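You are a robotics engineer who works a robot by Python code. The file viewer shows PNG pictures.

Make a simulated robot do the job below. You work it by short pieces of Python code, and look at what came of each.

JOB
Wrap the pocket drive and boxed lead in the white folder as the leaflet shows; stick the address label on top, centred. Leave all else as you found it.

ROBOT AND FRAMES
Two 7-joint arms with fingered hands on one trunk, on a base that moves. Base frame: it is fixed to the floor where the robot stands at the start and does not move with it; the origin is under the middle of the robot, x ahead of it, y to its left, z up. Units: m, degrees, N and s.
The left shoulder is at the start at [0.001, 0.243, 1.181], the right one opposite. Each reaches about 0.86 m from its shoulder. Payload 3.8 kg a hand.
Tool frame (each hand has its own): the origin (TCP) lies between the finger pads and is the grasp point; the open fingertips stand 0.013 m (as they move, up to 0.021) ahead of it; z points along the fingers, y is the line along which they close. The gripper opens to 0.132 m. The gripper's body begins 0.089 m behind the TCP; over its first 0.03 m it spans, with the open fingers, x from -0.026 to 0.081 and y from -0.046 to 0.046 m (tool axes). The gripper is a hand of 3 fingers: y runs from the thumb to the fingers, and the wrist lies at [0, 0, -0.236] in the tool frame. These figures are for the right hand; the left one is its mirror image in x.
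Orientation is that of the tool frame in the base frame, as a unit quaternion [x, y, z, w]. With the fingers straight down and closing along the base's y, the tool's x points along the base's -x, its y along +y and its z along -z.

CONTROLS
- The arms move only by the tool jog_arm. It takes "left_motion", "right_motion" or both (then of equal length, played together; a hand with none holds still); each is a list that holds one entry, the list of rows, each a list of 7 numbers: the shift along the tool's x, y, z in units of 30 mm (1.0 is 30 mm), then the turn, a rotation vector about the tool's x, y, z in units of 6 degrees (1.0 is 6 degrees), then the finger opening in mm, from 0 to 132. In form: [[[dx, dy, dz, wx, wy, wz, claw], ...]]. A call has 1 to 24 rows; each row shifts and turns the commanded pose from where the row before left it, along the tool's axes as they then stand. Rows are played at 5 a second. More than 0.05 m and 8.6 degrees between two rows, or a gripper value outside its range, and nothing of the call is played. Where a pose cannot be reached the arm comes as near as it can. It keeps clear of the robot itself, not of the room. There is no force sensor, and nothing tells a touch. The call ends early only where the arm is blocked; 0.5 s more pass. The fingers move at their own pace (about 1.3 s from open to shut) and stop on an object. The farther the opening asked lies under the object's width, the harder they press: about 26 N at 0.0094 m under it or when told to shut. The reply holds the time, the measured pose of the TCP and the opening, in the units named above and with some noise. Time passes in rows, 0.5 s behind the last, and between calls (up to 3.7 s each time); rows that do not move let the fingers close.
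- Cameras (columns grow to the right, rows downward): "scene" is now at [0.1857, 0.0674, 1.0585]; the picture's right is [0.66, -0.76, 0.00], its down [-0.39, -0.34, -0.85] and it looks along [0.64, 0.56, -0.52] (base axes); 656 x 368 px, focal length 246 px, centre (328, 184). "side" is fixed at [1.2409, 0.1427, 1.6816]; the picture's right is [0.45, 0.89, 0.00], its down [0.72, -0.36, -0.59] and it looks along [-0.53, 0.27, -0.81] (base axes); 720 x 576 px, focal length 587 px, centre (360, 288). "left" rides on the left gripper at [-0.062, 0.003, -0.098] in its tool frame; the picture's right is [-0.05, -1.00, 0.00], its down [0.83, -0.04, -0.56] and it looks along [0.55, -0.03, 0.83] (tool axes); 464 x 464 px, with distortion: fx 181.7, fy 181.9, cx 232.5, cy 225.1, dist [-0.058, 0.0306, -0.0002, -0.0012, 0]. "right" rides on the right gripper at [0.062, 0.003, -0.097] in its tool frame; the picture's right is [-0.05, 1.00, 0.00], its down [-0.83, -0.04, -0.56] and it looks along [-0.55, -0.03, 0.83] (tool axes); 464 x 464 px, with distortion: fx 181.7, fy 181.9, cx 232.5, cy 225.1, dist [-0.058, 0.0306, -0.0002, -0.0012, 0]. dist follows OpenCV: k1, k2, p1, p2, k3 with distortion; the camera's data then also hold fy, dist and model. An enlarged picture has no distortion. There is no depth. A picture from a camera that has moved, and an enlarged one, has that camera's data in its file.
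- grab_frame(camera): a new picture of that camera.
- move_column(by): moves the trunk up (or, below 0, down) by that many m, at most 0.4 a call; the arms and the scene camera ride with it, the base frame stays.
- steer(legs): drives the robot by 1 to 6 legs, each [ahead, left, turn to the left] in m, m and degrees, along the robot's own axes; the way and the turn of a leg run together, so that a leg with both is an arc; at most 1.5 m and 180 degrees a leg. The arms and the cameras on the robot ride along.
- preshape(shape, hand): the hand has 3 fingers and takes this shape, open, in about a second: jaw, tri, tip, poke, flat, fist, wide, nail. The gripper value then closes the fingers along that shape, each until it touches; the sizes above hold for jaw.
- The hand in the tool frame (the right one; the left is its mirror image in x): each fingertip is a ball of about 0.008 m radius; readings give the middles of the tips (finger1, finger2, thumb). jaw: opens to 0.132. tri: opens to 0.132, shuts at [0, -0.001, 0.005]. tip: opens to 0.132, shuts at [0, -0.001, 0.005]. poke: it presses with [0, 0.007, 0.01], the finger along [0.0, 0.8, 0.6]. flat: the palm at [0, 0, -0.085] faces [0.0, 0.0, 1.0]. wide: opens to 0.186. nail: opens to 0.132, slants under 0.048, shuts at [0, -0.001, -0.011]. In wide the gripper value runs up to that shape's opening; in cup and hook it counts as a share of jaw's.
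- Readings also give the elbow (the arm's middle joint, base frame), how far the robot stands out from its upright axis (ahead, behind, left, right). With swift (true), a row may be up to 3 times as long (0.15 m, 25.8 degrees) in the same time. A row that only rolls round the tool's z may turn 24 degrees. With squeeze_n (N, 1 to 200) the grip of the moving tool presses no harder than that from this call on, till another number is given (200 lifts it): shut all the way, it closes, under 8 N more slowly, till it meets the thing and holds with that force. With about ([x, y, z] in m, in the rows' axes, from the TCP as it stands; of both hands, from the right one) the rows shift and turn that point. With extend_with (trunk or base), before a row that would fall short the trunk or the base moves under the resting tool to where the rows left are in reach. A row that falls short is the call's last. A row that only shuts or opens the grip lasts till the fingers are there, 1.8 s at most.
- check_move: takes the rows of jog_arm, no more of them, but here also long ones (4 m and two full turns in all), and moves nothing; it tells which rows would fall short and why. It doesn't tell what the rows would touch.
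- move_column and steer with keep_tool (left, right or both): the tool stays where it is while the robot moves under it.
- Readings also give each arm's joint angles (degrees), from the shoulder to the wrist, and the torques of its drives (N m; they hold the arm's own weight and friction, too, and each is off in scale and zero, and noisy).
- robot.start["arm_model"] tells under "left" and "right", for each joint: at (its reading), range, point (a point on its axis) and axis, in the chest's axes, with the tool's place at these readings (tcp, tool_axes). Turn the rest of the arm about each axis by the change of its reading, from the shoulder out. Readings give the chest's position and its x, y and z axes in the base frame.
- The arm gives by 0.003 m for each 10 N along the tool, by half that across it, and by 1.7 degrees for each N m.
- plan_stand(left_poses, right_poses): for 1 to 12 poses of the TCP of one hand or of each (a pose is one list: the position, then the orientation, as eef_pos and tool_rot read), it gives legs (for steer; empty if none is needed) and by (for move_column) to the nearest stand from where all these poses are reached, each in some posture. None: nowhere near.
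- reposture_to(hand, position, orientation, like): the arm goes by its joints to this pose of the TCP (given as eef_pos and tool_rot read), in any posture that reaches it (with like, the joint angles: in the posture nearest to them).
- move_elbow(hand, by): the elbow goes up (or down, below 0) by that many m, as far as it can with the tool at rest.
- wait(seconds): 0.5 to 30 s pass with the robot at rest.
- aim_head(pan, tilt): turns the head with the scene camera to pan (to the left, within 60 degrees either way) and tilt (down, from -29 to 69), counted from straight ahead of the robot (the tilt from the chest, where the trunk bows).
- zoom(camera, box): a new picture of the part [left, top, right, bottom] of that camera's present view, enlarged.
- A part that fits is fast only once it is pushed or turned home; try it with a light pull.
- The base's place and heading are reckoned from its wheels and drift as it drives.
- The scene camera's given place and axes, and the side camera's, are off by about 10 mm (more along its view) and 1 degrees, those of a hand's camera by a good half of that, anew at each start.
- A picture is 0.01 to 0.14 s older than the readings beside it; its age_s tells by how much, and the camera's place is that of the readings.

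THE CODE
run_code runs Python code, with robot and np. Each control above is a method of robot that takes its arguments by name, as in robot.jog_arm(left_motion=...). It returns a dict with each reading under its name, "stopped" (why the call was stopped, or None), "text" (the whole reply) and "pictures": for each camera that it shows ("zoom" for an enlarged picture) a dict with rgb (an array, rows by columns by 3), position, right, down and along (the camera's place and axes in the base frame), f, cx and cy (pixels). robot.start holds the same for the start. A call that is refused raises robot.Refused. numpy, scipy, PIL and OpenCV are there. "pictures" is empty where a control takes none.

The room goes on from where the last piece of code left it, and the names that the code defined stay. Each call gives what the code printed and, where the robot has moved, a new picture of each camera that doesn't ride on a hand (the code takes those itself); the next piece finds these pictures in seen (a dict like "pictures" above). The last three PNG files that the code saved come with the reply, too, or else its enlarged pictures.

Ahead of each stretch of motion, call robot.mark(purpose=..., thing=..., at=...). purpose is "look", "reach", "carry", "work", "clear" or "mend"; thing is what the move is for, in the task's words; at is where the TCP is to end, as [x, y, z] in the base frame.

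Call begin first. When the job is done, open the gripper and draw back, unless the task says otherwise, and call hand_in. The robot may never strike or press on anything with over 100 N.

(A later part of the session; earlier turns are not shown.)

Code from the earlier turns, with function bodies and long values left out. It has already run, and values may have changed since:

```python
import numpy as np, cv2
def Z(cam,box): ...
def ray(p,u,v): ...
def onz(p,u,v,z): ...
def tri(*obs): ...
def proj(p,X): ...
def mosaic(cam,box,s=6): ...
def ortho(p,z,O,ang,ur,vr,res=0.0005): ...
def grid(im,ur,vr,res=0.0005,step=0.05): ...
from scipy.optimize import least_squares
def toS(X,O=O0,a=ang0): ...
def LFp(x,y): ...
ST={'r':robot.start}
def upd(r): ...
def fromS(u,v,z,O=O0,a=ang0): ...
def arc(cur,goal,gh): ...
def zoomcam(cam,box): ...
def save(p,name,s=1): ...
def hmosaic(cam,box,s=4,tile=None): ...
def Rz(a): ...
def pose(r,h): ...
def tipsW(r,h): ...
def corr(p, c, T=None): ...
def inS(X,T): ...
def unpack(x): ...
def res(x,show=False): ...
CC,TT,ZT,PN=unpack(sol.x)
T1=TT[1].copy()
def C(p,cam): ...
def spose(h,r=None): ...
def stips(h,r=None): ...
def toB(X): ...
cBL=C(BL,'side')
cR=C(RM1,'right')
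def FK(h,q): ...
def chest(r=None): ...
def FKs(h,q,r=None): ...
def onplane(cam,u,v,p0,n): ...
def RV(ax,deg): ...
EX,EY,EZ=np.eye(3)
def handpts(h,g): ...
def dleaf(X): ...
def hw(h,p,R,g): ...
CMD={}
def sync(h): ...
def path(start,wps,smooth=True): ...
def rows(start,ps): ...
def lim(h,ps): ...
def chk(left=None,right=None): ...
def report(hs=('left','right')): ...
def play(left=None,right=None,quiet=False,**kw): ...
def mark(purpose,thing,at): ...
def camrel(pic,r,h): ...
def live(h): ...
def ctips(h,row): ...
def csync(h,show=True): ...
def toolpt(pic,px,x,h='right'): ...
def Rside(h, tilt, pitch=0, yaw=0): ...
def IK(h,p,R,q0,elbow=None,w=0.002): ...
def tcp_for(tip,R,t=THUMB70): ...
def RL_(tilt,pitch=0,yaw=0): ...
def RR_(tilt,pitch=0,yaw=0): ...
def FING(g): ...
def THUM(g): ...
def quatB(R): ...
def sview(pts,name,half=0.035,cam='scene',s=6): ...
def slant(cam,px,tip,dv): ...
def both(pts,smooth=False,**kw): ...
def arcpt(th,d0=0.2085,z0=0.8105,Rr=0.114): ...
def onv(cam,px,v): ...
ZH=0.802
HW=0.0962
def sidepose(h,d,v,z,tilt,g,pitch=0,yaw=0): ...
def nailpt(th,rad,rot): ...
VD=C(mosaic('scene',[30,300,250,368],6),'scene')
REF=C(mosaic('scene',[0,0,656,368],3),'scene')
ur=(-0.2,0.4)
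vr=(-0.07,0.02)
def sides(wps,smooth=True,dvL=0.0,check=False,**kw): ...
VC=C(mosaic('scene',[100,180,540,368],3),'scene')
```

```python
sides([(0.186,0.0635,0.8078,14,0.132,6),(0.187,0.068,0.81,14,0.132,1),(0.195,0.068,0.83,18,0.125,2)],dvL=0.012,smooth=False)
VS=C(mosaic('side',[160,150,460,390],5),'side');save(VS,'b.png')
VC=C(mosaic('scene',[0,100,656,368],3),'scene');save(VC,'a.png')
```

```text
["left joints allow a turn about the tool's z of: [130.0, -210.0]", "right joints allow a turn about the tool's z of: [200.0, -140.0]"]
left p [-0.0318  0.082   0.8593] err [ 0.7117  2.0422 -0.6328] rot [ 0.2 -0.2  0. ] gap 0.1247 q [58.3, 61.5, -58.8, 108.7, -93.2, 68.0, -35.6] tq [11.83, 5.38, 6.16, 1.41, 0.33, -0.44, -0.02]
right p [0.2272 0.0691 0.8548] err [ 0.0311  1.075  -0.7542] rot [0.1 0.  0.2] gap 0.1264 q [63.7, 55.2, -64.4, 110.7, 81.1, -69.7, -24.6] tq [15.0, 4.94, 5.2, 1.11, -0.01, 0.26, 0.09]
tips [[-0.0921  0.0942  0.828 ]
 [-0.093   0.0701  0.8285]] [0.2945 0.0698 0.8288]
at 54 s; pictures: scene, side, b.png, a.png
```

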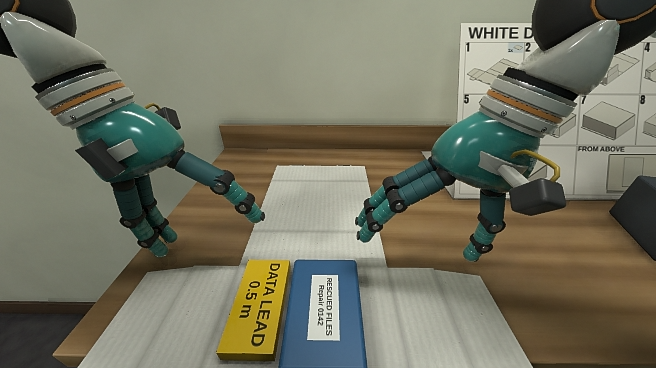

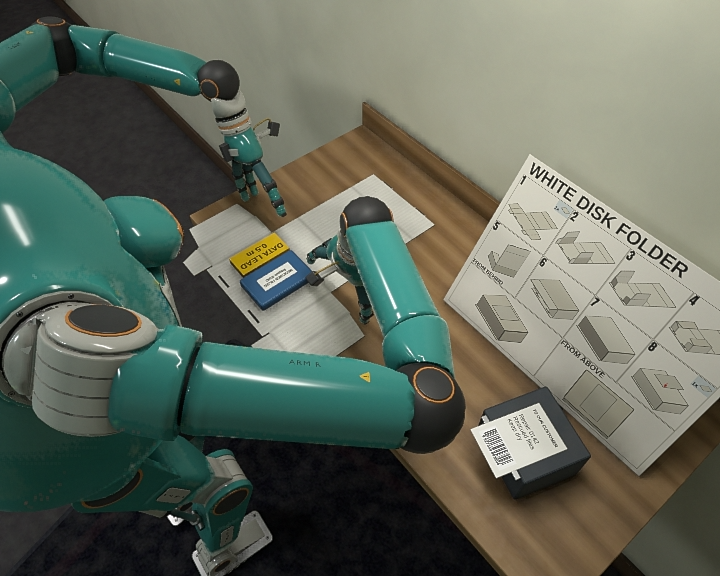

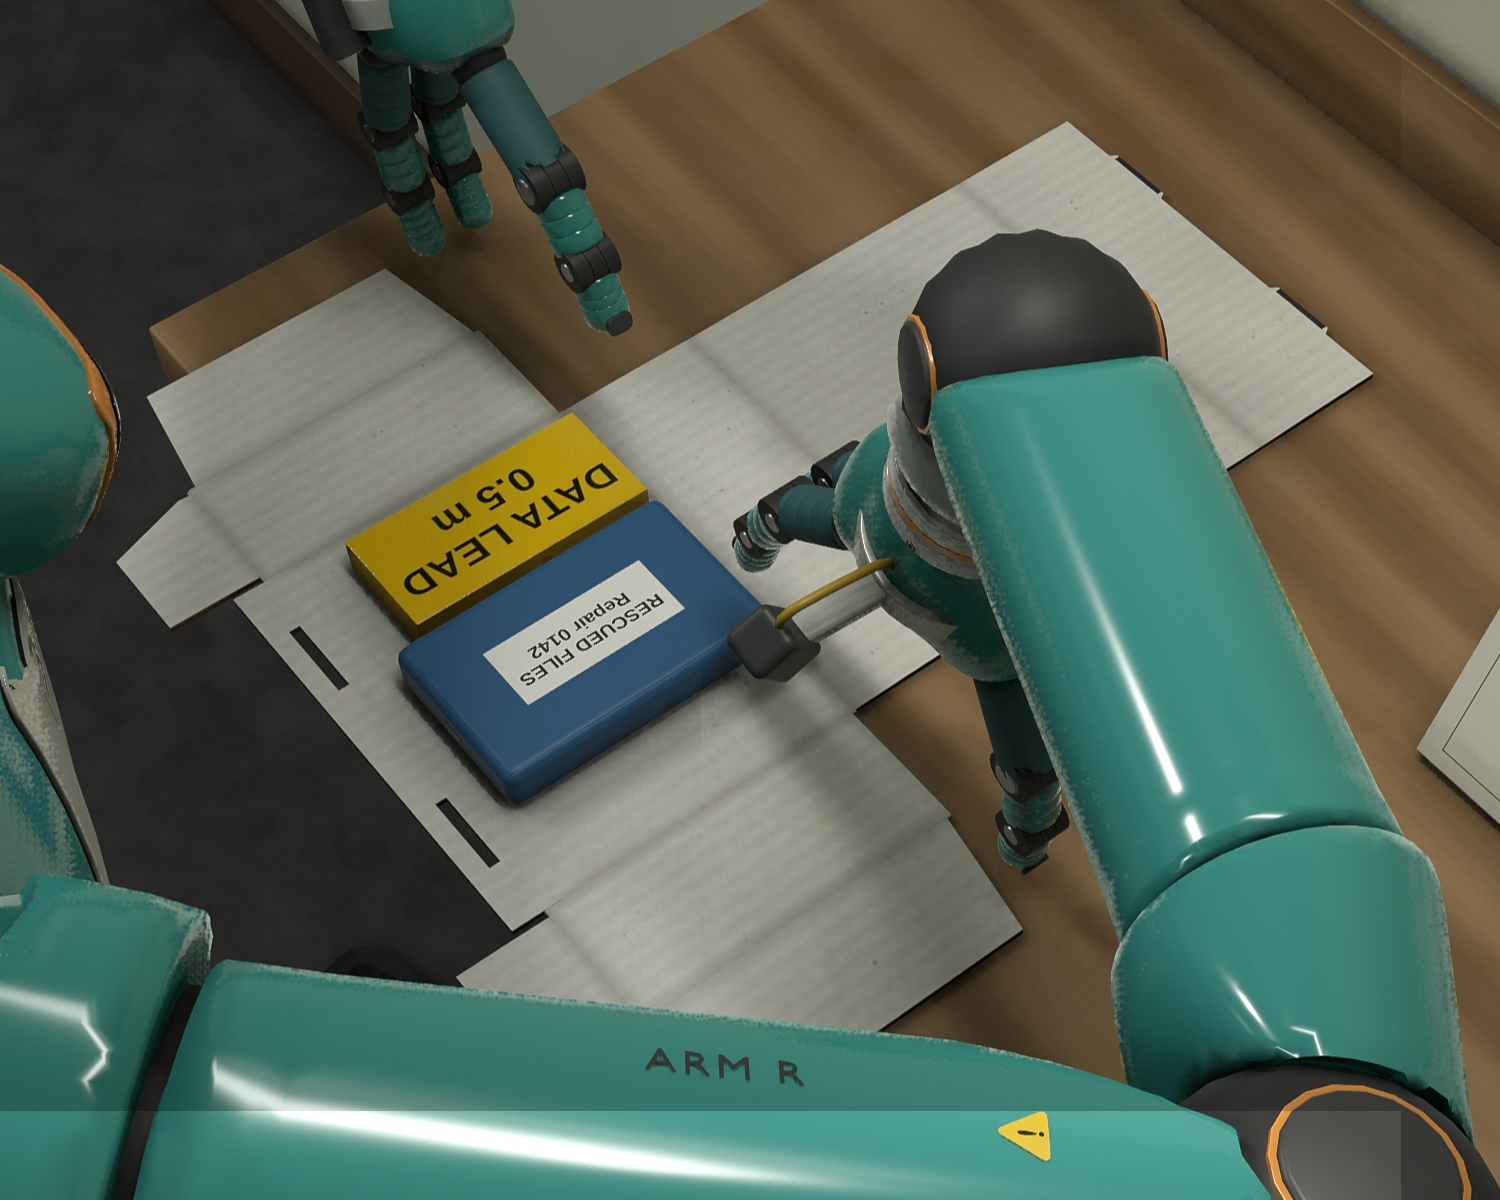

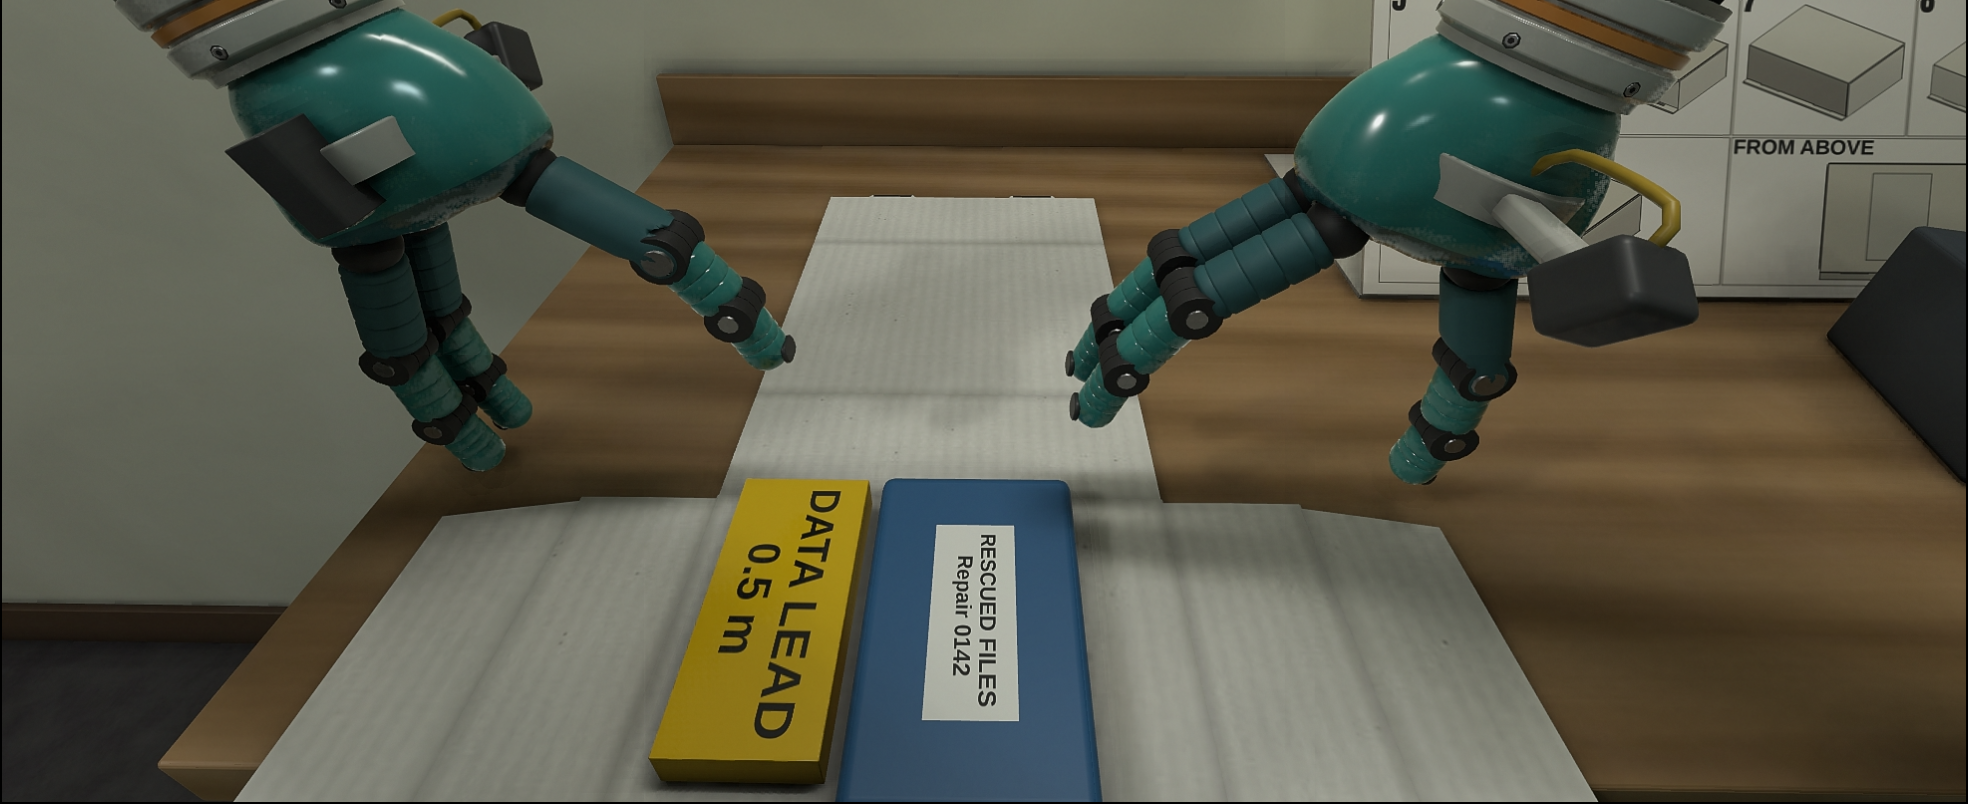

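```python
refpx=dict(endN=(831,197),endF=(1094,199),baseN_back=(719,497),baseF_back=(1162,502),flapN_back=(442,517),flapF_back=(1440,527))
REFP={k:onz(VC,*v,0.8035) for k,v in refpx.items()}
def fit2d(A,B):
    A=np.array(A)[:,:2];B=np.array(B)[:,:2];a=A-A.mean(0);b=B-B.mean(0)
    th=np.arctan2((a[:,0]*b[:,1]-a[:,1]*b[:,0]).sum(),(a*b).sum());Rm=Rz(th)[:2,:2]
    t=B.mean(0)-Rm@A.mean(0);return t,np.degrees(th),np.abs(A@Rm.T+t-B).max()
print('scene',fit2d([PN[k] for k in REFP],list(REFP.values())))
sp=dict(endN=(1068,122),endF=(1373,374),flapN_back=(386,269),flapN_front=(147,397),flapF_back=(1023,931),baseF_front=(513,930),earN_out=(117,563))
print('side',fit2d([PN[k] for k in sp],[onz(VS,*v,0.8035) for v in sp.values()]))
mark('reach','white folder: side flaps',spose('right')[0]+[0,-0.11,0])
r=upd(robot.steer(legs=[[-0.11,0,0]]));print(r['robot x, y, heading'])
r=upd(robot.aim_head(pan=0,tilt=40))
VC=mosaic('scene',[100,60,560,368],4);save(VC,'a.png');VCraw=VC
```

```text
scene (array([ 0.0013, -0.0817]), np.float64(0.0411277624500579), np.float64(0.0007424738291086641))
side (array([ 0.0012, -0.0818]), np.float64(0.0040773284010918375), np.float64(0.0004882349455860857))
[0.6829, -0.1465, 103.3]
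at 57 s; pictures: scene, side, a.png
```

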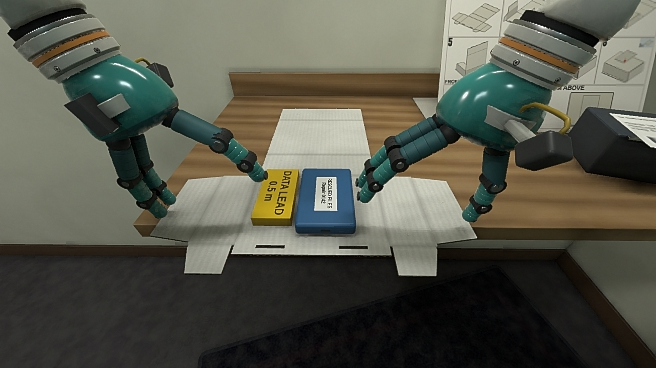

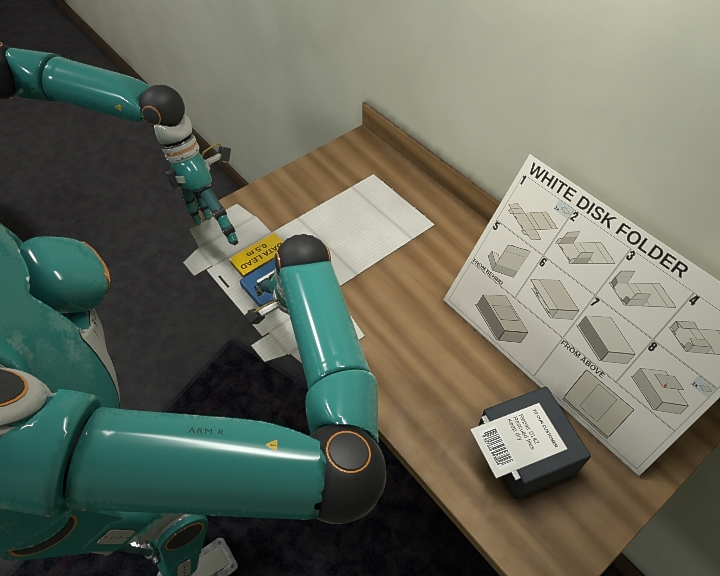

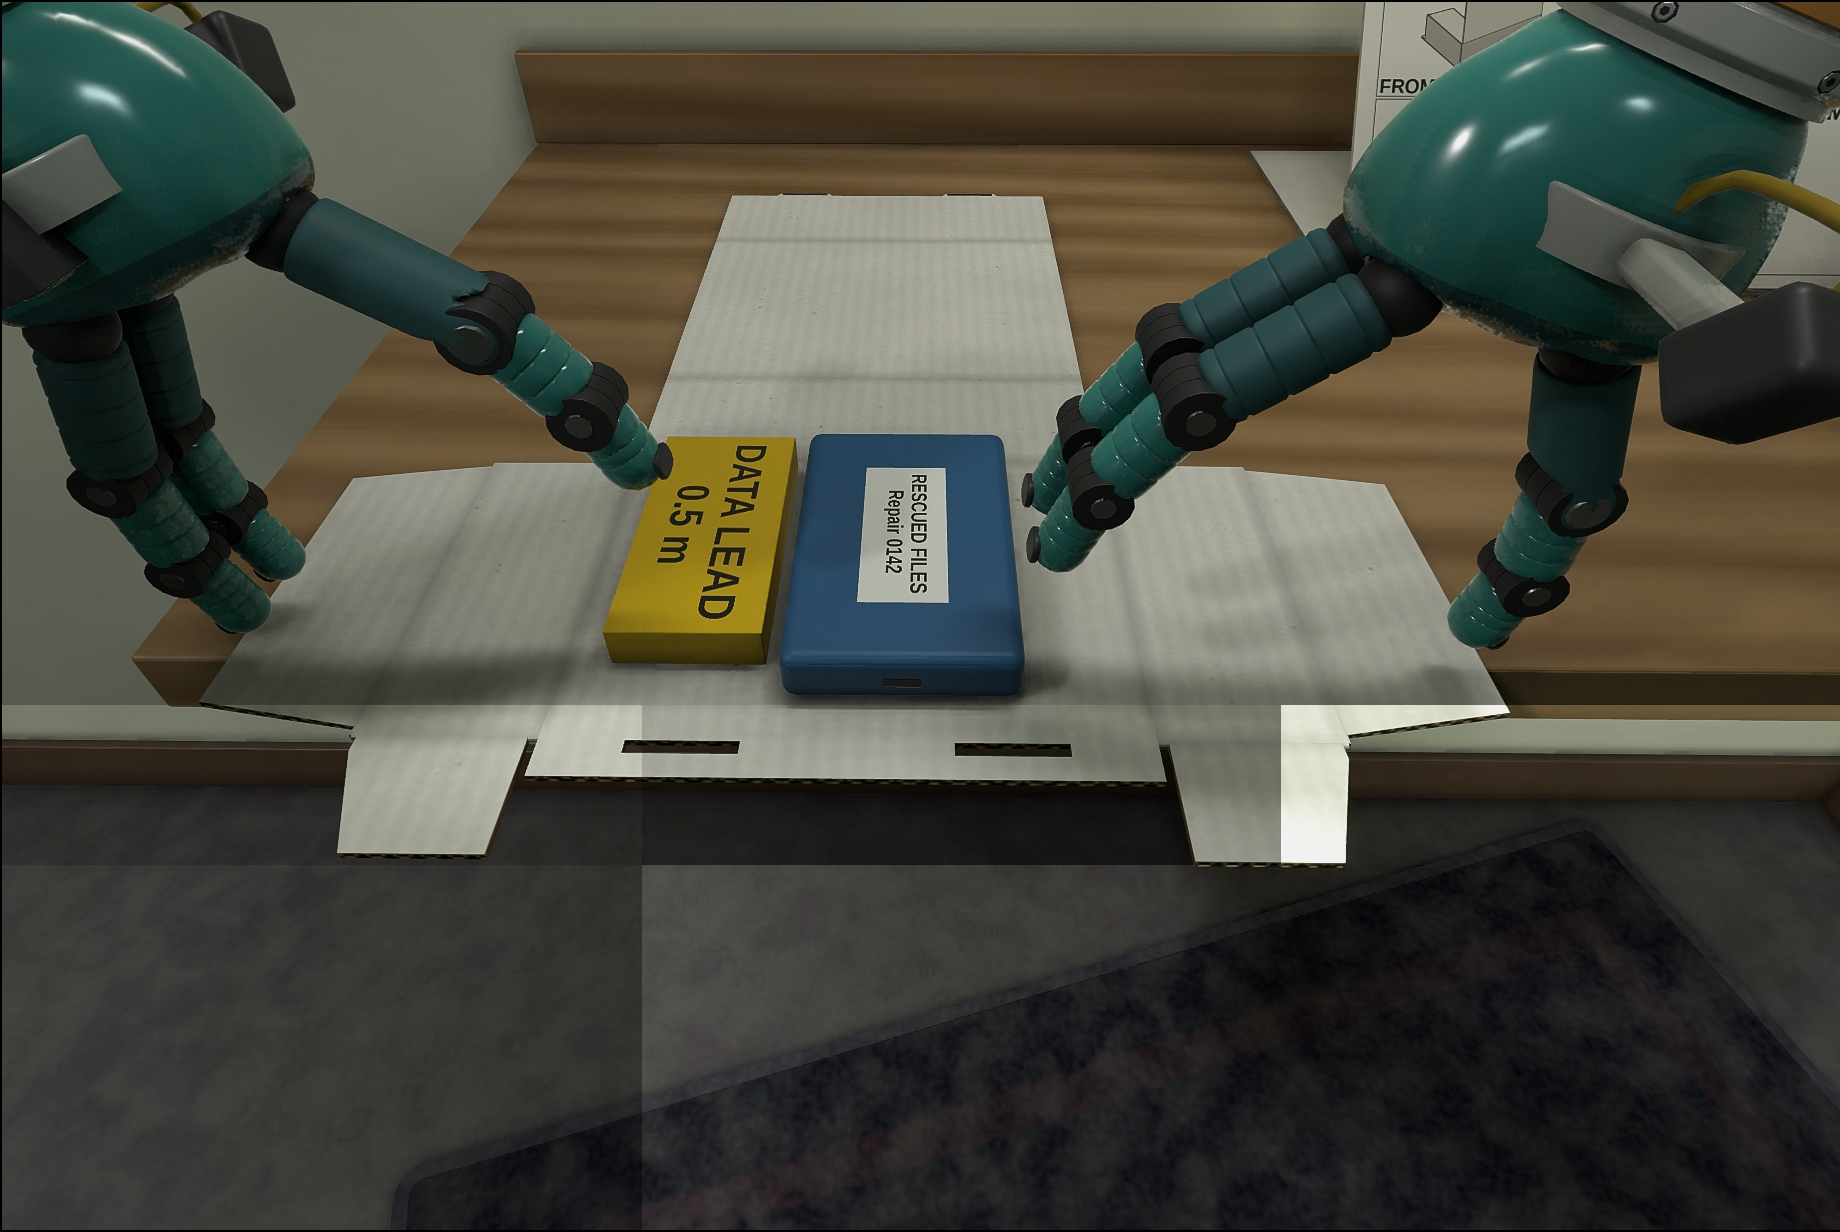

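```python
B0=np.array([0.0012,-0.0818,0])
px=dict(endN=(732,196),endF=(1043,197),flapN_back=(353,478),flapF_back=(1385,485),flapN_front=(200,702),flapF_front=(1510,712),baseN_front=(525,775),baseF_front=(1166,781),earN_out=(337,853),earN_in=(486,854),earF_in=(1195,862),earF_out=(1345,863))
tpx=[('left',0,(278,553)),('left',1,(243,604)),('left',2,(639,463)),('right',0,(1060,546)),('right',2,(1478,619))]
def f(x):
    c=corr(VCraw,CC['scene']+x[3:],x[:3]);e=[]
    for k,v in px.items(): e+=list(proj(c,PN[k]+B0)-v)
    for h,i,v in tpx: e+=list((proj(c,inS(tipsW(ST['r'],h)[i],x[:3]))-v)/2.5)
    return np.r_[e,x[3:6]/0.001,x[6:]/0.002]
s=least_squares(f,np.r_[T1,np.zeros(6)],x_scale=0.01);print(s.x[:3]-T1,s.x[3:],s.fun.round(1))
T1=s.x[:3].copy();CC['scene']=CC['scene']+s.x[3:]
csync('left');csync('right');report();print(stips('left'),stips('right'))
UC=0.0962+B0[0];VB0=B0[1]
vc=-0.0485
def wallpt(th,r,off=0.0095):
    t=np.radians(th);return HW+r*np.cos(t)+off*np.sin(t),ZH+r*np.sin(t)-off*np.cos(t)
w1=[(0.228,vc,0.822,32,0.10,4),(0.228,vc,0.792,45,0.085,4),(0.205,vc,0.788,46,0.08,3)]
ps=sides(w1,dvL=-0.012,check=True)
def dshelf(X):
    lo=np.array([-0.149,-0.0355,0.771]);hi=np.array([0.81,0.43,0.801]);return np.linalg.norm(np.maximum(np.maximum(lo-X,X-hi),0),axis=1)
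for h in ps: print(h,[round((dshelf(X)-rr).min(),4) for X,rr in (hw(h,*s) for s in ps[h])])
```

```text
[-0.0006 -0.0012  0.0024] [-0.0001  0.0001  0.0004 -0.0001 -0.0005 -0.0013] [ 0.5 -0.5 -0.6 -0.4  0.5  0.7 -0.4  0.1 -0.8 -0.5 -0.6  0.8  0.6  0.4 -0.5  0.3  0.7 -0.4 -1.4  0.   1.1 -0.5  0.5 -0.2  1.2  1.   0.2  1.6 -0.6 -1.3 -0.5
 -0.3 -0.2 -0.4 -0.1  0.1  0.4 -0.  -0.3 -0.7]
left csync dp [   0.592  -107.2866   -0.64  ] dR [ 0.07 -0.22 -0.23]
right csync dp [   0.4556 -109.1544    0.3632] dR [ 0.07 -0.05 -0.06]
left p [-0.0312 -0.0278  0.8602] err [ 0.7032 -0.4661  0.9071] rot [0.1 0.  0.1] gap 0.1244 q [58.3, 61.5, -58.8, 108.6, -93.2, 68.1, -35.7] tq [11.51, 5.74, 5.89, 1.43, 0.28, -0.35, 0.01]
right p [ 0.2272 -0.0397  0.8559] err [-0.4041  1.4752 -0.0174] rot [ 0.1  0.1 -0. ] gap 0.1263 q [63.8, 55.2, -64.4, 110.7, 81.2, -69.8, -24.6] tq [15.16, 4.78, 4.98, 1.38, -0.06, 0.35, 0.05]
[[-0.0945 -0.0158  0.8306]
 [-0.095  -0.0392  0.8302]
 [ 0.0376 -0.0284  0.8827]] [[ 0.1581 -0.0516  0.8718]
 [ 0.1588 -0.0272  0.8733]
 [ 0.2946 -0.0393  0.8299]]
(np.float64(0.0215), np.float64(3.44), 11) (np.float64(0.0166), np.float64(3.51), 11)
every row is in reach
left fingertips at the last pose, as now bent (base frame): [[0.358, 0.185, 0.772], [0.363, 0.161, 0.771], [0.45, 0.194, 0.879]]
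right fingertips at the last pose, as now bent (base frame): [[0.691, 0.252, 0.872], [0.686, 0.275, 0.873], [0.787, 0.287, 0.771]]
left [np.float64(0.0172), np.float64(0.0153), np.float64(0.0158), np.float64(0.0162), np.float64(0.0122), np.float64(0.0062), np.float64(0.0041), np.float64(0.0035), np.float64(0.0031), np.float64(0.003), np.float64(0.0029)]
right [np.float64(0.0186), np.float64(0.0174), np.float64(0.0165), np.float64(0.0156), np.float64(0.0116), np.float64(0.0059), np.float64(0.0041), np.float64(0.0035), np.float64(0.0031), np.float64(0.003), np.float64(0.003)]
at 57 s; pictures: scene, side
```

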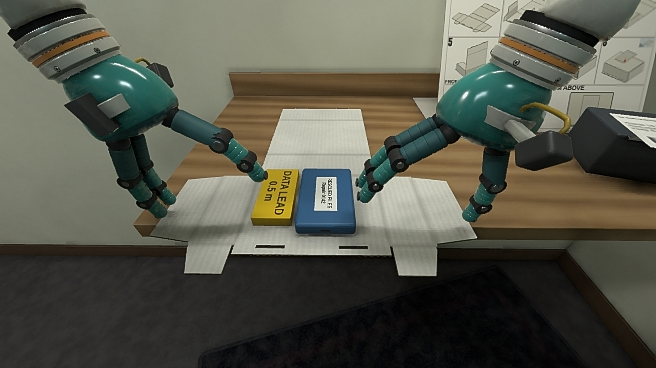

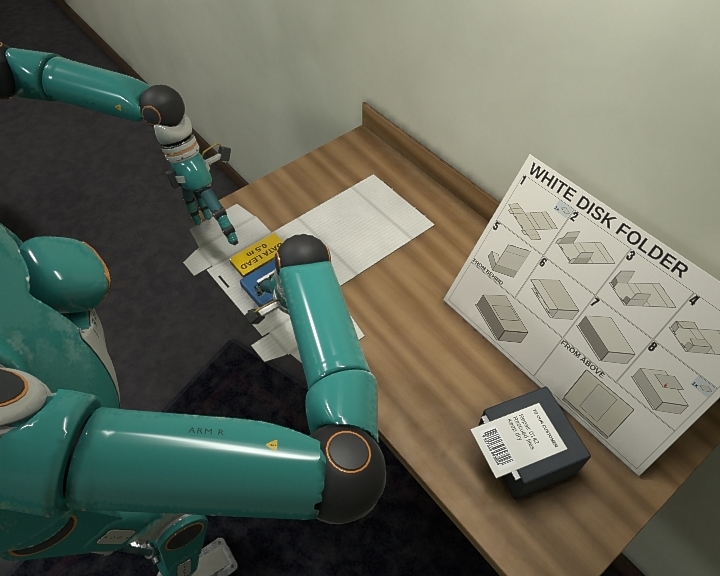

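```python
vc=-0.049
mark('work','white folder: side walls',sidepose('right',*np.insert(wallpt(110,0.092),1,vc),55,0.045)[0])
w=[(0.228,vc,0.822,32,0.10,4),(0.228,vc,0.792,45,0.085,3),(0.205,vc,0.788,46,0.08,3)]
for th,r_,t,g,dv in [(4,0.105,46,0.08,0),(12,0.103,47,0.077,0),(22,0.10,48,0.073,0.002),(33,0.097,49,0.07,0.004)]:
    d,z=wallpt(th,r_);w.append((d,vc+dv,z,t,g,2))
sides(w,dvL=-0.012)
VC=C(mosaic('scene',[130,90,530,300],4),'scene');save(VC,'a.png')
```

```text
["left joints allow a turn about the tool's z of: [100.0, -310.0]", "right joints allow a turn about the tool's z of: [270.0, -110.0]"]
left p [-0.0634 -0.0587  0.8844] err [-0.5612 -1.684   0.5746] rot [0.  0.2 0.2] gap 0.0705 q [34.7, 71.7, -42.2, 106.1, -58.9, 54.1, -72.9] tq [8.61, 7.18, 6.23, 2.09, 0.92, -0.35, -0.08]
right p [ 0.254 -0.043  0.882] err [-0.4075  1.9582 -0.1855] rot [ 0.1 -0.  -0.2] gap 0.0718 q [43.4, 66.1, -48.9, 107.1, 111.6, -51.5, -61.3] tq [12.54, 6.61, 5.7, 1.55, 0.51, 0.86, 0.07]
tips [[-0.087  -0.0463  0.8461]
 [-0.086  -0.0712  0.8469]] [ 0.2816 -0.0429  0.8435]
at 62 s; pictures: scene, side, a.png
```

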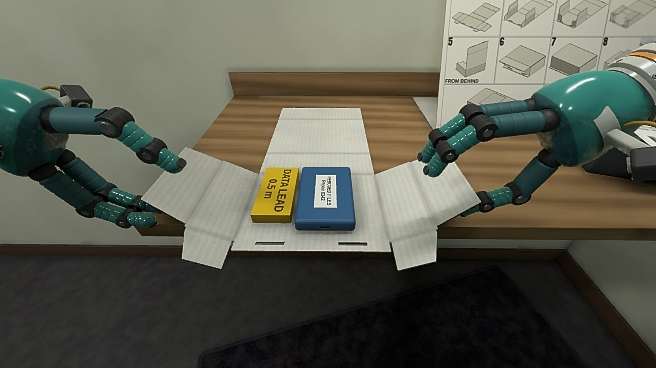

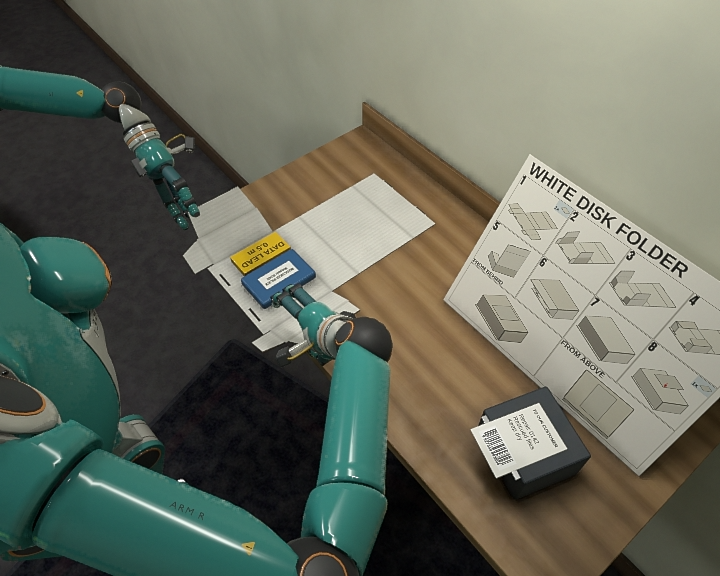

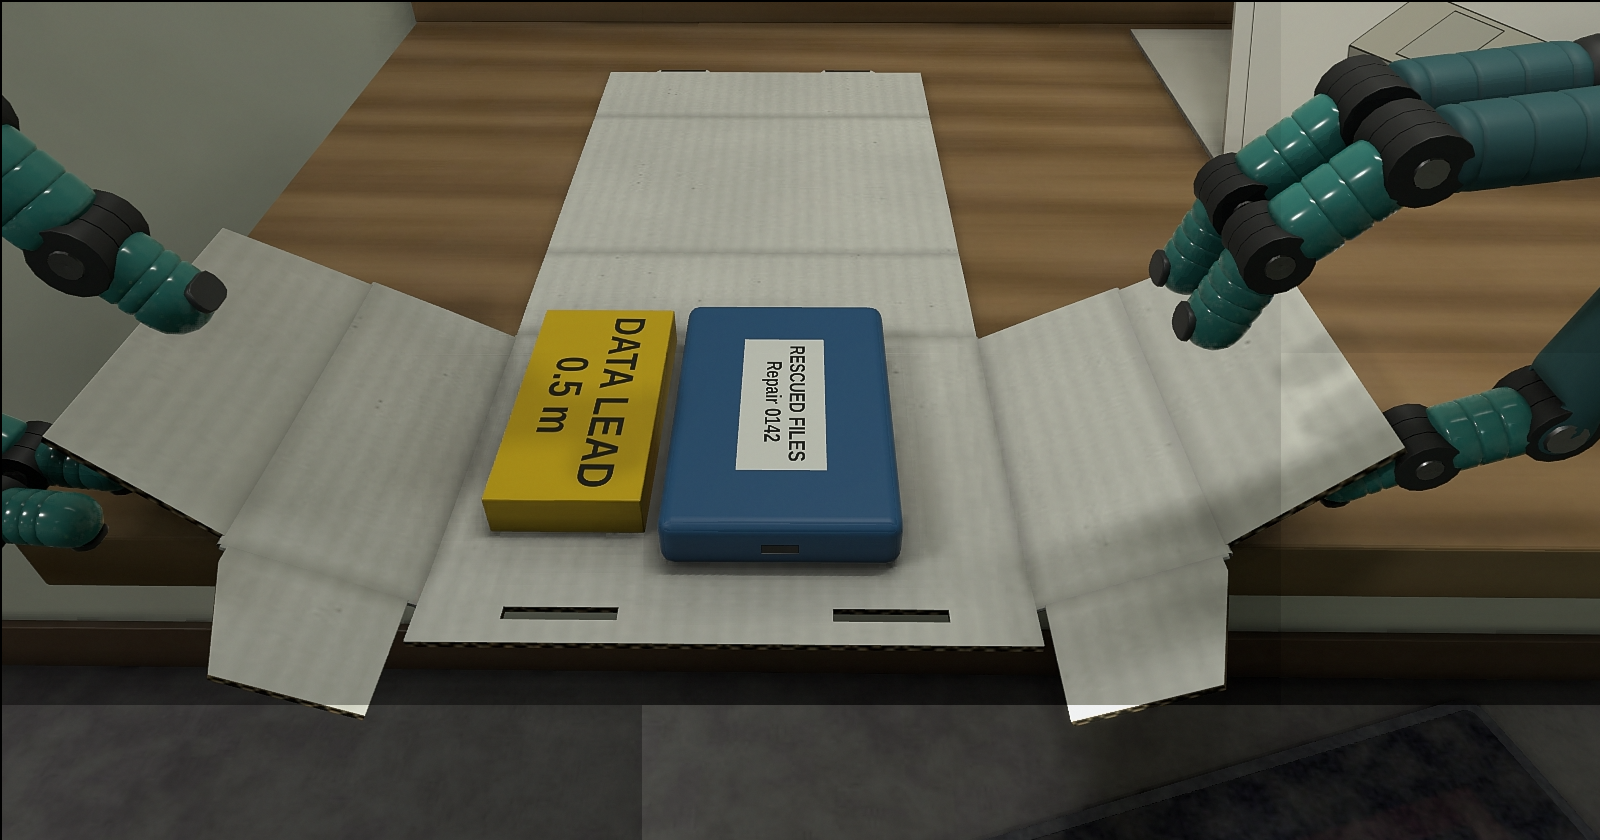

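```python
W_=0.1924
def model(a):
    """a: dict of pose (x,y,z,yaw,pitch,roll) and crease angles in degrees; returns named points on the inner face"""
    g=lambda k:a.get(k,0.0);out={}
    def rot(X,o,ax,deg): return o+RV(ax,deg)@(np.asarray(X,float)-o) if deg else np.asarray(X,float)
    hz=-0.0012
    for s,sg in (('L',-1),('R',1)):
        d=lambda x:W_/2+sg*(W_/2+x)
        ow=np.array([d(0),0,hz]);of=np.array([d(0.0595),0,hz]);oe=np.array([0,0.0135,hz])
        wall=lambda X:rot(X,ow,[0,-sg,0],g('w'+s))
        flap=lambda X:wall(rot(X,of,[0,-sg,0],g('f'+s)))
        ear=lambda X:wall(rot(X,oe,[-1,0,0],g('e'+s)))
        out.update({s+'flap_f':flap([d(0.114),0.0262,0]),s+'flap_b':flap([d(0.114),0.139,0]),s+'wall_b':wall([d(0.0595),0.1495,0]),s+'wall_f':wall([d(0.0595),0.0135,0]),
            s+'ear_in':ear([d(0.0037),-0.0256,0]),s+'ear_out':ear([d(0.0453),-0.0256,0]),s+'lip':np.array([d(0),0,0]),s+'back':np.array([d(0),0.151,0])})
        o1,o2,o3=[np.array([0,v,hz]) for v in (0.151,0.214,0.355)]
        b=lambda X:rot(X,o1,[1,0,0],g('b'));l=lambda X:b(rot(X,o2,[1,0,0],g('l')));t=lambda X:l(rot(X,o3,[1,0,0],g('t')))
        out.update({s+'c2':b([d(0),0.214,0]),s+'c3':l([d(0),0.355,0]),s+'end':t([d(0),0.416,0])})
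    R=RV(EZ,g('yaw'))@RV(EX,g('pitch'))@RV(EY,g('roll'));c=np.array([W_/2,0.075,0])
    return {k:R@(v-c)+c+np.array([g('x'),g('y'),0.8035+g('z')]) for k,v in out.items()}
def fitm(views,a0,free):
    sc_=np.array([0.001 if k in 'xyz' else 1 for k in free])
    def f(x):
        m=model({**a0,**dict(zip(free,x*sc_))});return np.concatenate([proj(c,m[k])-v for c,px in views for k,v in px.items()])
    s=least_squares(f,np.array([a0.get(k,0.0) for k in free])/sc_+1e-3)
    a={**a0,**dict(zip(free,s.x*sc_))};print({k:round(float(v),4 if k in 'xyz' else 1) for k,v in a.items()},'max res',np.abs(s.fun).max().round(1));return a
A=fitm([(VC,dict(Lflap_f=(42,437),Lflap_b=(223,228),Lwall_b=(373,282),Lback=(516,335),Rback=(977,338),Rwall_b=(1118,288),Rflap_f=(1404,450),Llip=(404,641),Rlip=(1044,646),Lear_out=(208,675),Lear_in=(365,716),Rear_in=(1071,721),Rear_out=(1225,684),Lend=(611,72),Rend=(920,73)))],dict(x=0.001,y=-0.08,wL=30,wR=30),['x','y','z','yaw','pitch','wL','wR','fL','fR','b'])
m=model(A);print(m['Llip'],m['Lback'],m['Lflap_f'],m['Rflap_f']);report()
```

```text
{'x': 0.0005, 'y': -0.0787, 'wL': 27.7, 'wR': 26.3, 'z': 0.0011, 'yaw': 0.1, 'pitch': -0.7, 'fL': 7.8, 'fR': 8.6, 'b': 0.6} max res 1.2
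[ 0.0007 -0.0788  0.8055] [0.0004 0.0722 0.8037] [-0.0957 -0.0521  0.8643] [ 0.2903 -0.0514  0.8625]
left p [-0.0634 -0.0587  0.8844] err [-0.5612 -1.684   0.5746] rot [0.  0.2 0.2] gap 0.0705 q [34.7, 71.7, -42.2, 106.1, -58.9, 54.1, -72.9] tq [8.61, 7.18, 6.23, 2.09, 0.92, -0.35, -0.08]
right p [ 0.254 -0.043  0.882] err [-0.4075  1.9582 -0.1855] rot [ 0.1 -0.  -0.2] gap 0.0718 q [43.4, 66.1, -48.9, 107.1, 111.6, -51.5, -61.3] tq [12.54, 6.61, 5.7, 1.55, 0.51, 0.86, 0.07]
at 62 s; pictures: none, as the robot has not moved
```

```python
UC=0.0967
w=[]
for th,r_,t,g,dv in [(46,0.094,49,0.066,0.005),(60,0.091,48,0.06,0.007),(75,0.089,47,0.055,0.011),(90,0.088,46,0.05,0.014),(102,0.088,45,0.048,0.015),(110,0.088,45,0.048,0.015)]:
    d,z=wallpt(th,r_,0.010);w.append((d,vc+dv,z,t,g,2))
sides(w,dvL=-0.012,check=True)
sides(w,dvL=-0.012)
VC=C(mosaic('scene',[200,60,460,300],5),'scene');save(VC,'a.png')
w=[]
for th in (98,84,72):
    d,z=wallpt(th,0.088,0.010);w.append((d,vc+0.013,z,45,0.06,1))
sides(w,dvL=-0.012)
VD=C(mosaic('scene',[180,60,480,300],5),'scene');save(VD,'b.png')
```

```text
(np.float64(0.0112), np.float64(0.5), 12) (np.float64(0.0111), np.float64(0.5), 12)
every row is in reach
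left fingertips at the last pose, as now bent (base frame): [[0.486, 0.23, 0.879], [0.492, 0.207, 0.88], [0.546, 0.232, 0.946]]
right fingertips at the last pose, as now bent (base frame): [[0.591, 0.243, 0.94], [0.585, 0.266, 0.94], [0.651, 0.269, 0.877]]
["left joints allow a turn about the tool's z of: [120.0, -310.0]", "right joints allow a turn about the tool's z of: [250.0, -130.0]"]
left p [ 0.0385 -0.0452  0.916 ] err [-0.43    0.7657  0.7606] rot [-0.1 -0.2  0.2] gap 0.0473 q [51.1, 63.5, -52.5, 112.2, -74.6, 49.8, -47.0] tq [10.66, 5.55, 5.78, 1.89, 0.47, -0.65, 0.04]
right p [ 0.1543 -0.0338  0.9153] err [2.4035 0.2388 1.5189] rot [-0.2 -0.2  0.1] gap 0.0476 q [58.5, 55.2, -57.2, 109.2, 97.1, -51.6, -36.8] tq [14.3, 5.6, 4.97, 1.7, 0.21, 0.83, 0.02]
tips [[ 0.0208 -0.0333  0.8888]
 [ 0.0207 -0.0574  0.8894]] [ 0.1748 -0.0333  0.8891]
["left joints allow a turn about the tool's z of: [120.0, -310.0]", "right joints allow a turn about the tool's z of: [260.0, -120.0]"]
left p [-0.0141 -0.0498  0.9165] err [ 0.4086 -1.7732  2.312 ] rot [-0.1 -0.3  0.2] gap 0.0597 q [45.4, 69.8, -47.8, 111.2, -66.9, 52.3, -57.0] tq [9.85, 6.79, 5.69, 1.92, 0.5, -0.41, 0.02]
right p [ 0.206  -0.0353  0.913 ] err [0.9741 0.7032 0.4866] rot [ 0.1 -0.1  0. ] gap 0.0606 q [53.6, 61.8, -53.3, 109.8, 103.3, -53.1, -45.4] tq [14.15, 5.31, 4.73, 1.55, 0.09, 0.58, 0.11]
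tips [[-0.0366 -0.0377  0.8836]
 [-0.0353 -0.0619  0.8852]] [ 0.2313 -0.0357  0.8827]
at 66 s; pictures: scene, side, a.png, b.png
```

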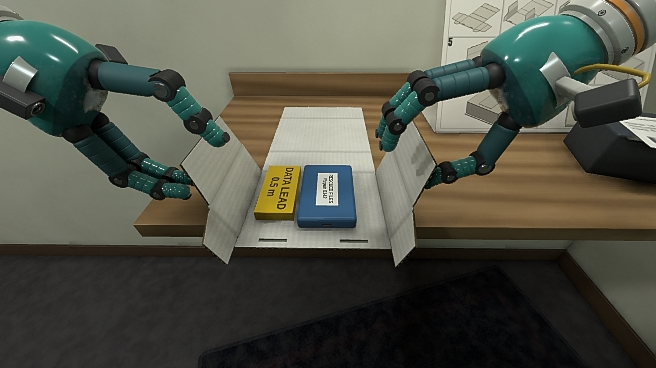

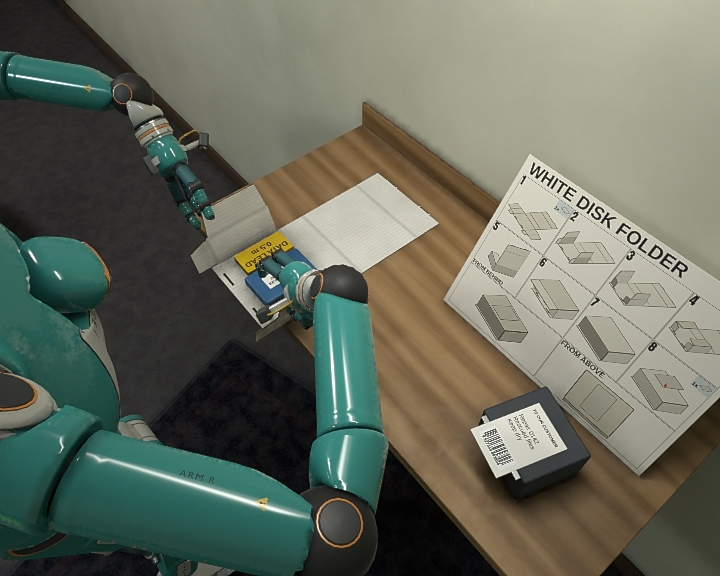

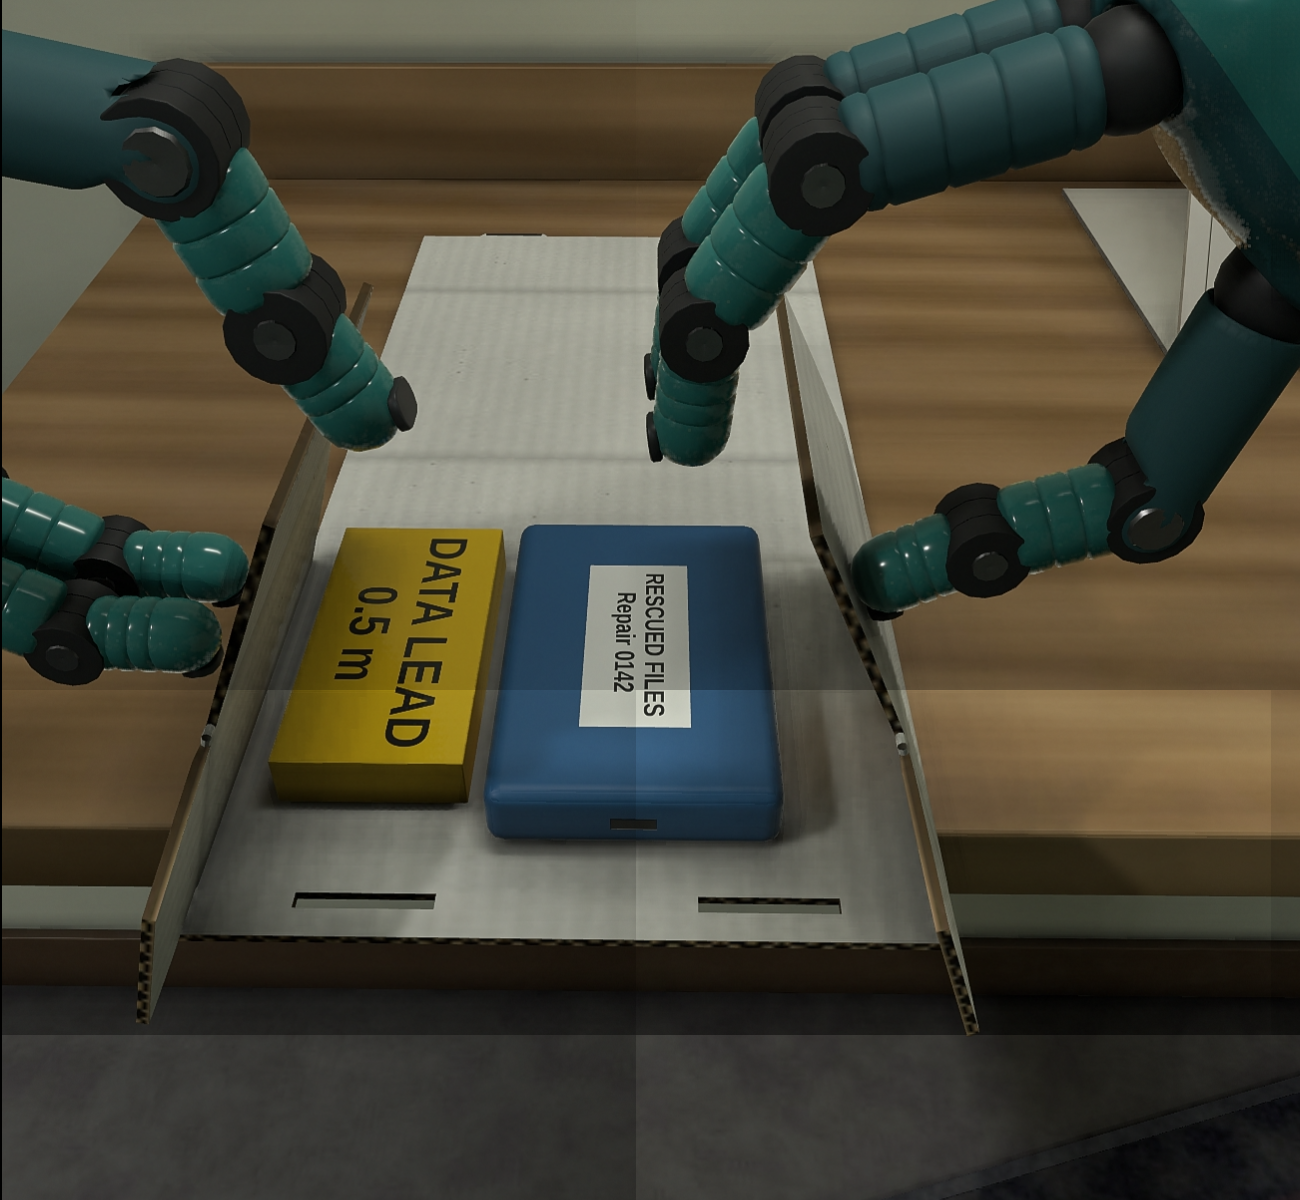

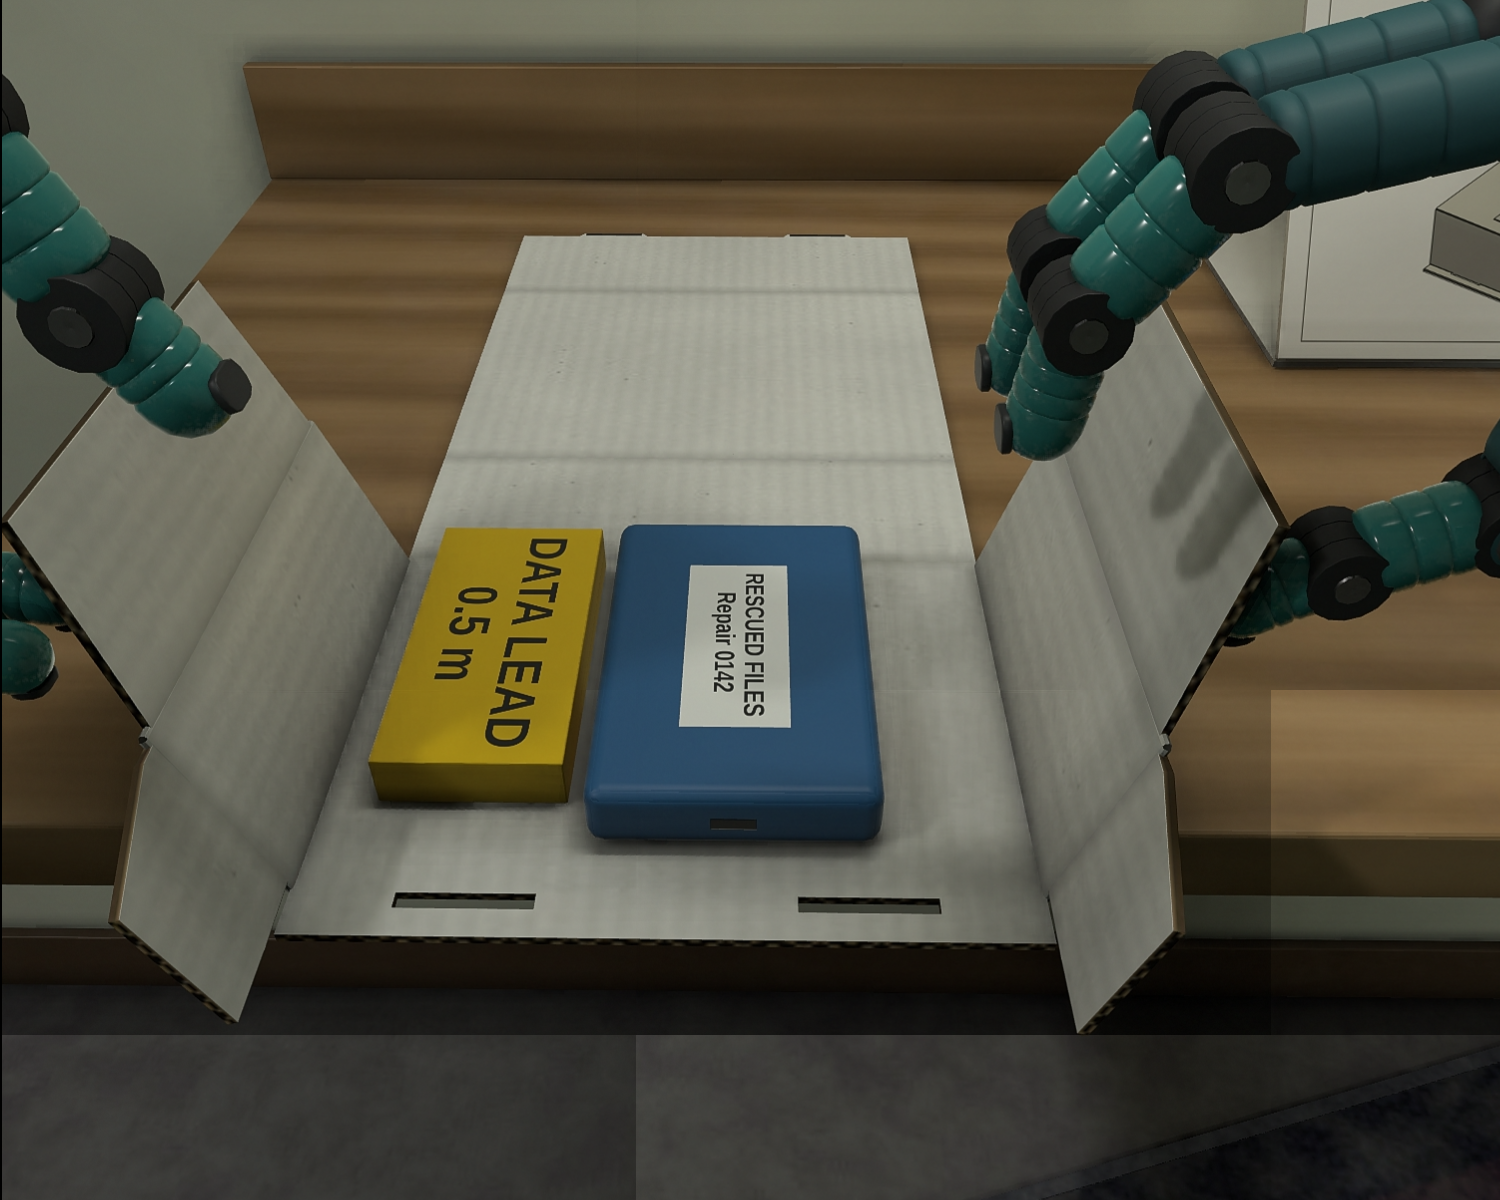

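```python
A1=fitm([(VC,dict(Lflap_f=(277,527),Lflap_b=(372,286),Lwall_f=(213,738),Rflap_f=(809,537),Rwall_f=(896,746),Lear_out=(153,921),Lear_in=(146,1022),Rear_out=(937,932),Rear_in=(967,1032),Lend=(423,236),Llip=(176,934)))],dict(x=0.001,y=-0.07,wL=108,wR=108),['x','y','yaw','wL','wR','fL','fR'])
A=fitm([(VD,dict(Lflap_f=(9,520),Lflap_b=(198,281),Lwall_b=(313,421),Lback=(409,559),Rback=(975,563),Rflap_f=(1280,532),Llip=(275,933),Rlip=(1059,944),Lear_out=(119,920),Lear_in=(238,1020),Rear_in=(1078,1030),Rear_out=(1173,931),Lend=(524,236),Rend=(908,238),Lwall_f=(150,738),Rwall_f=(1161,745)))],dict(x=0.001,y=-0.07,wL=70,wR=70),['x','y','yaw','wL','wR','fL','fR'])
c=VD
print('drive',onz(c,690,565,0.824),onz(c,787,566,0.824),onz(c,679,726,0.824),onz(c,791,727,0.824));print('lead',onz(c,446,528,0.8197),onz(c,603,529,0.8197),onz(c,369,762,0.8197),onz(c,562,764,0.8197))
```

```text
{'x': 0.0026, 'y': -0.0722, 'wL': 106.6, 'wR': 108.2, 'yaw': -0.2, 'fL': 6.5, 'fR': 6.7} max res 2.2
{'x': 0.0028, 'y': -0.0723, 'wL': 69.9, 'wR': 72.7, 'yaw': -0.2, 'fL': 1.2, 'fR': 0.2} max res 7.1
drive [0.1005 0.0505 0.824 ] [0.1306 0.0503 0.824 ] [ 0.1005 -0.0193  0.824 ] [ 0.1305 -0.0194  0.824 ]
lead [0.0191 0.0749 0.8197] [0.0708 0.0749 0.8197] [ 0.0187 -0.0292  0.8197] [ 0.0699 -0.0294  0.8197]
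at 66 s; pictures: none, as the robot has not moved
```

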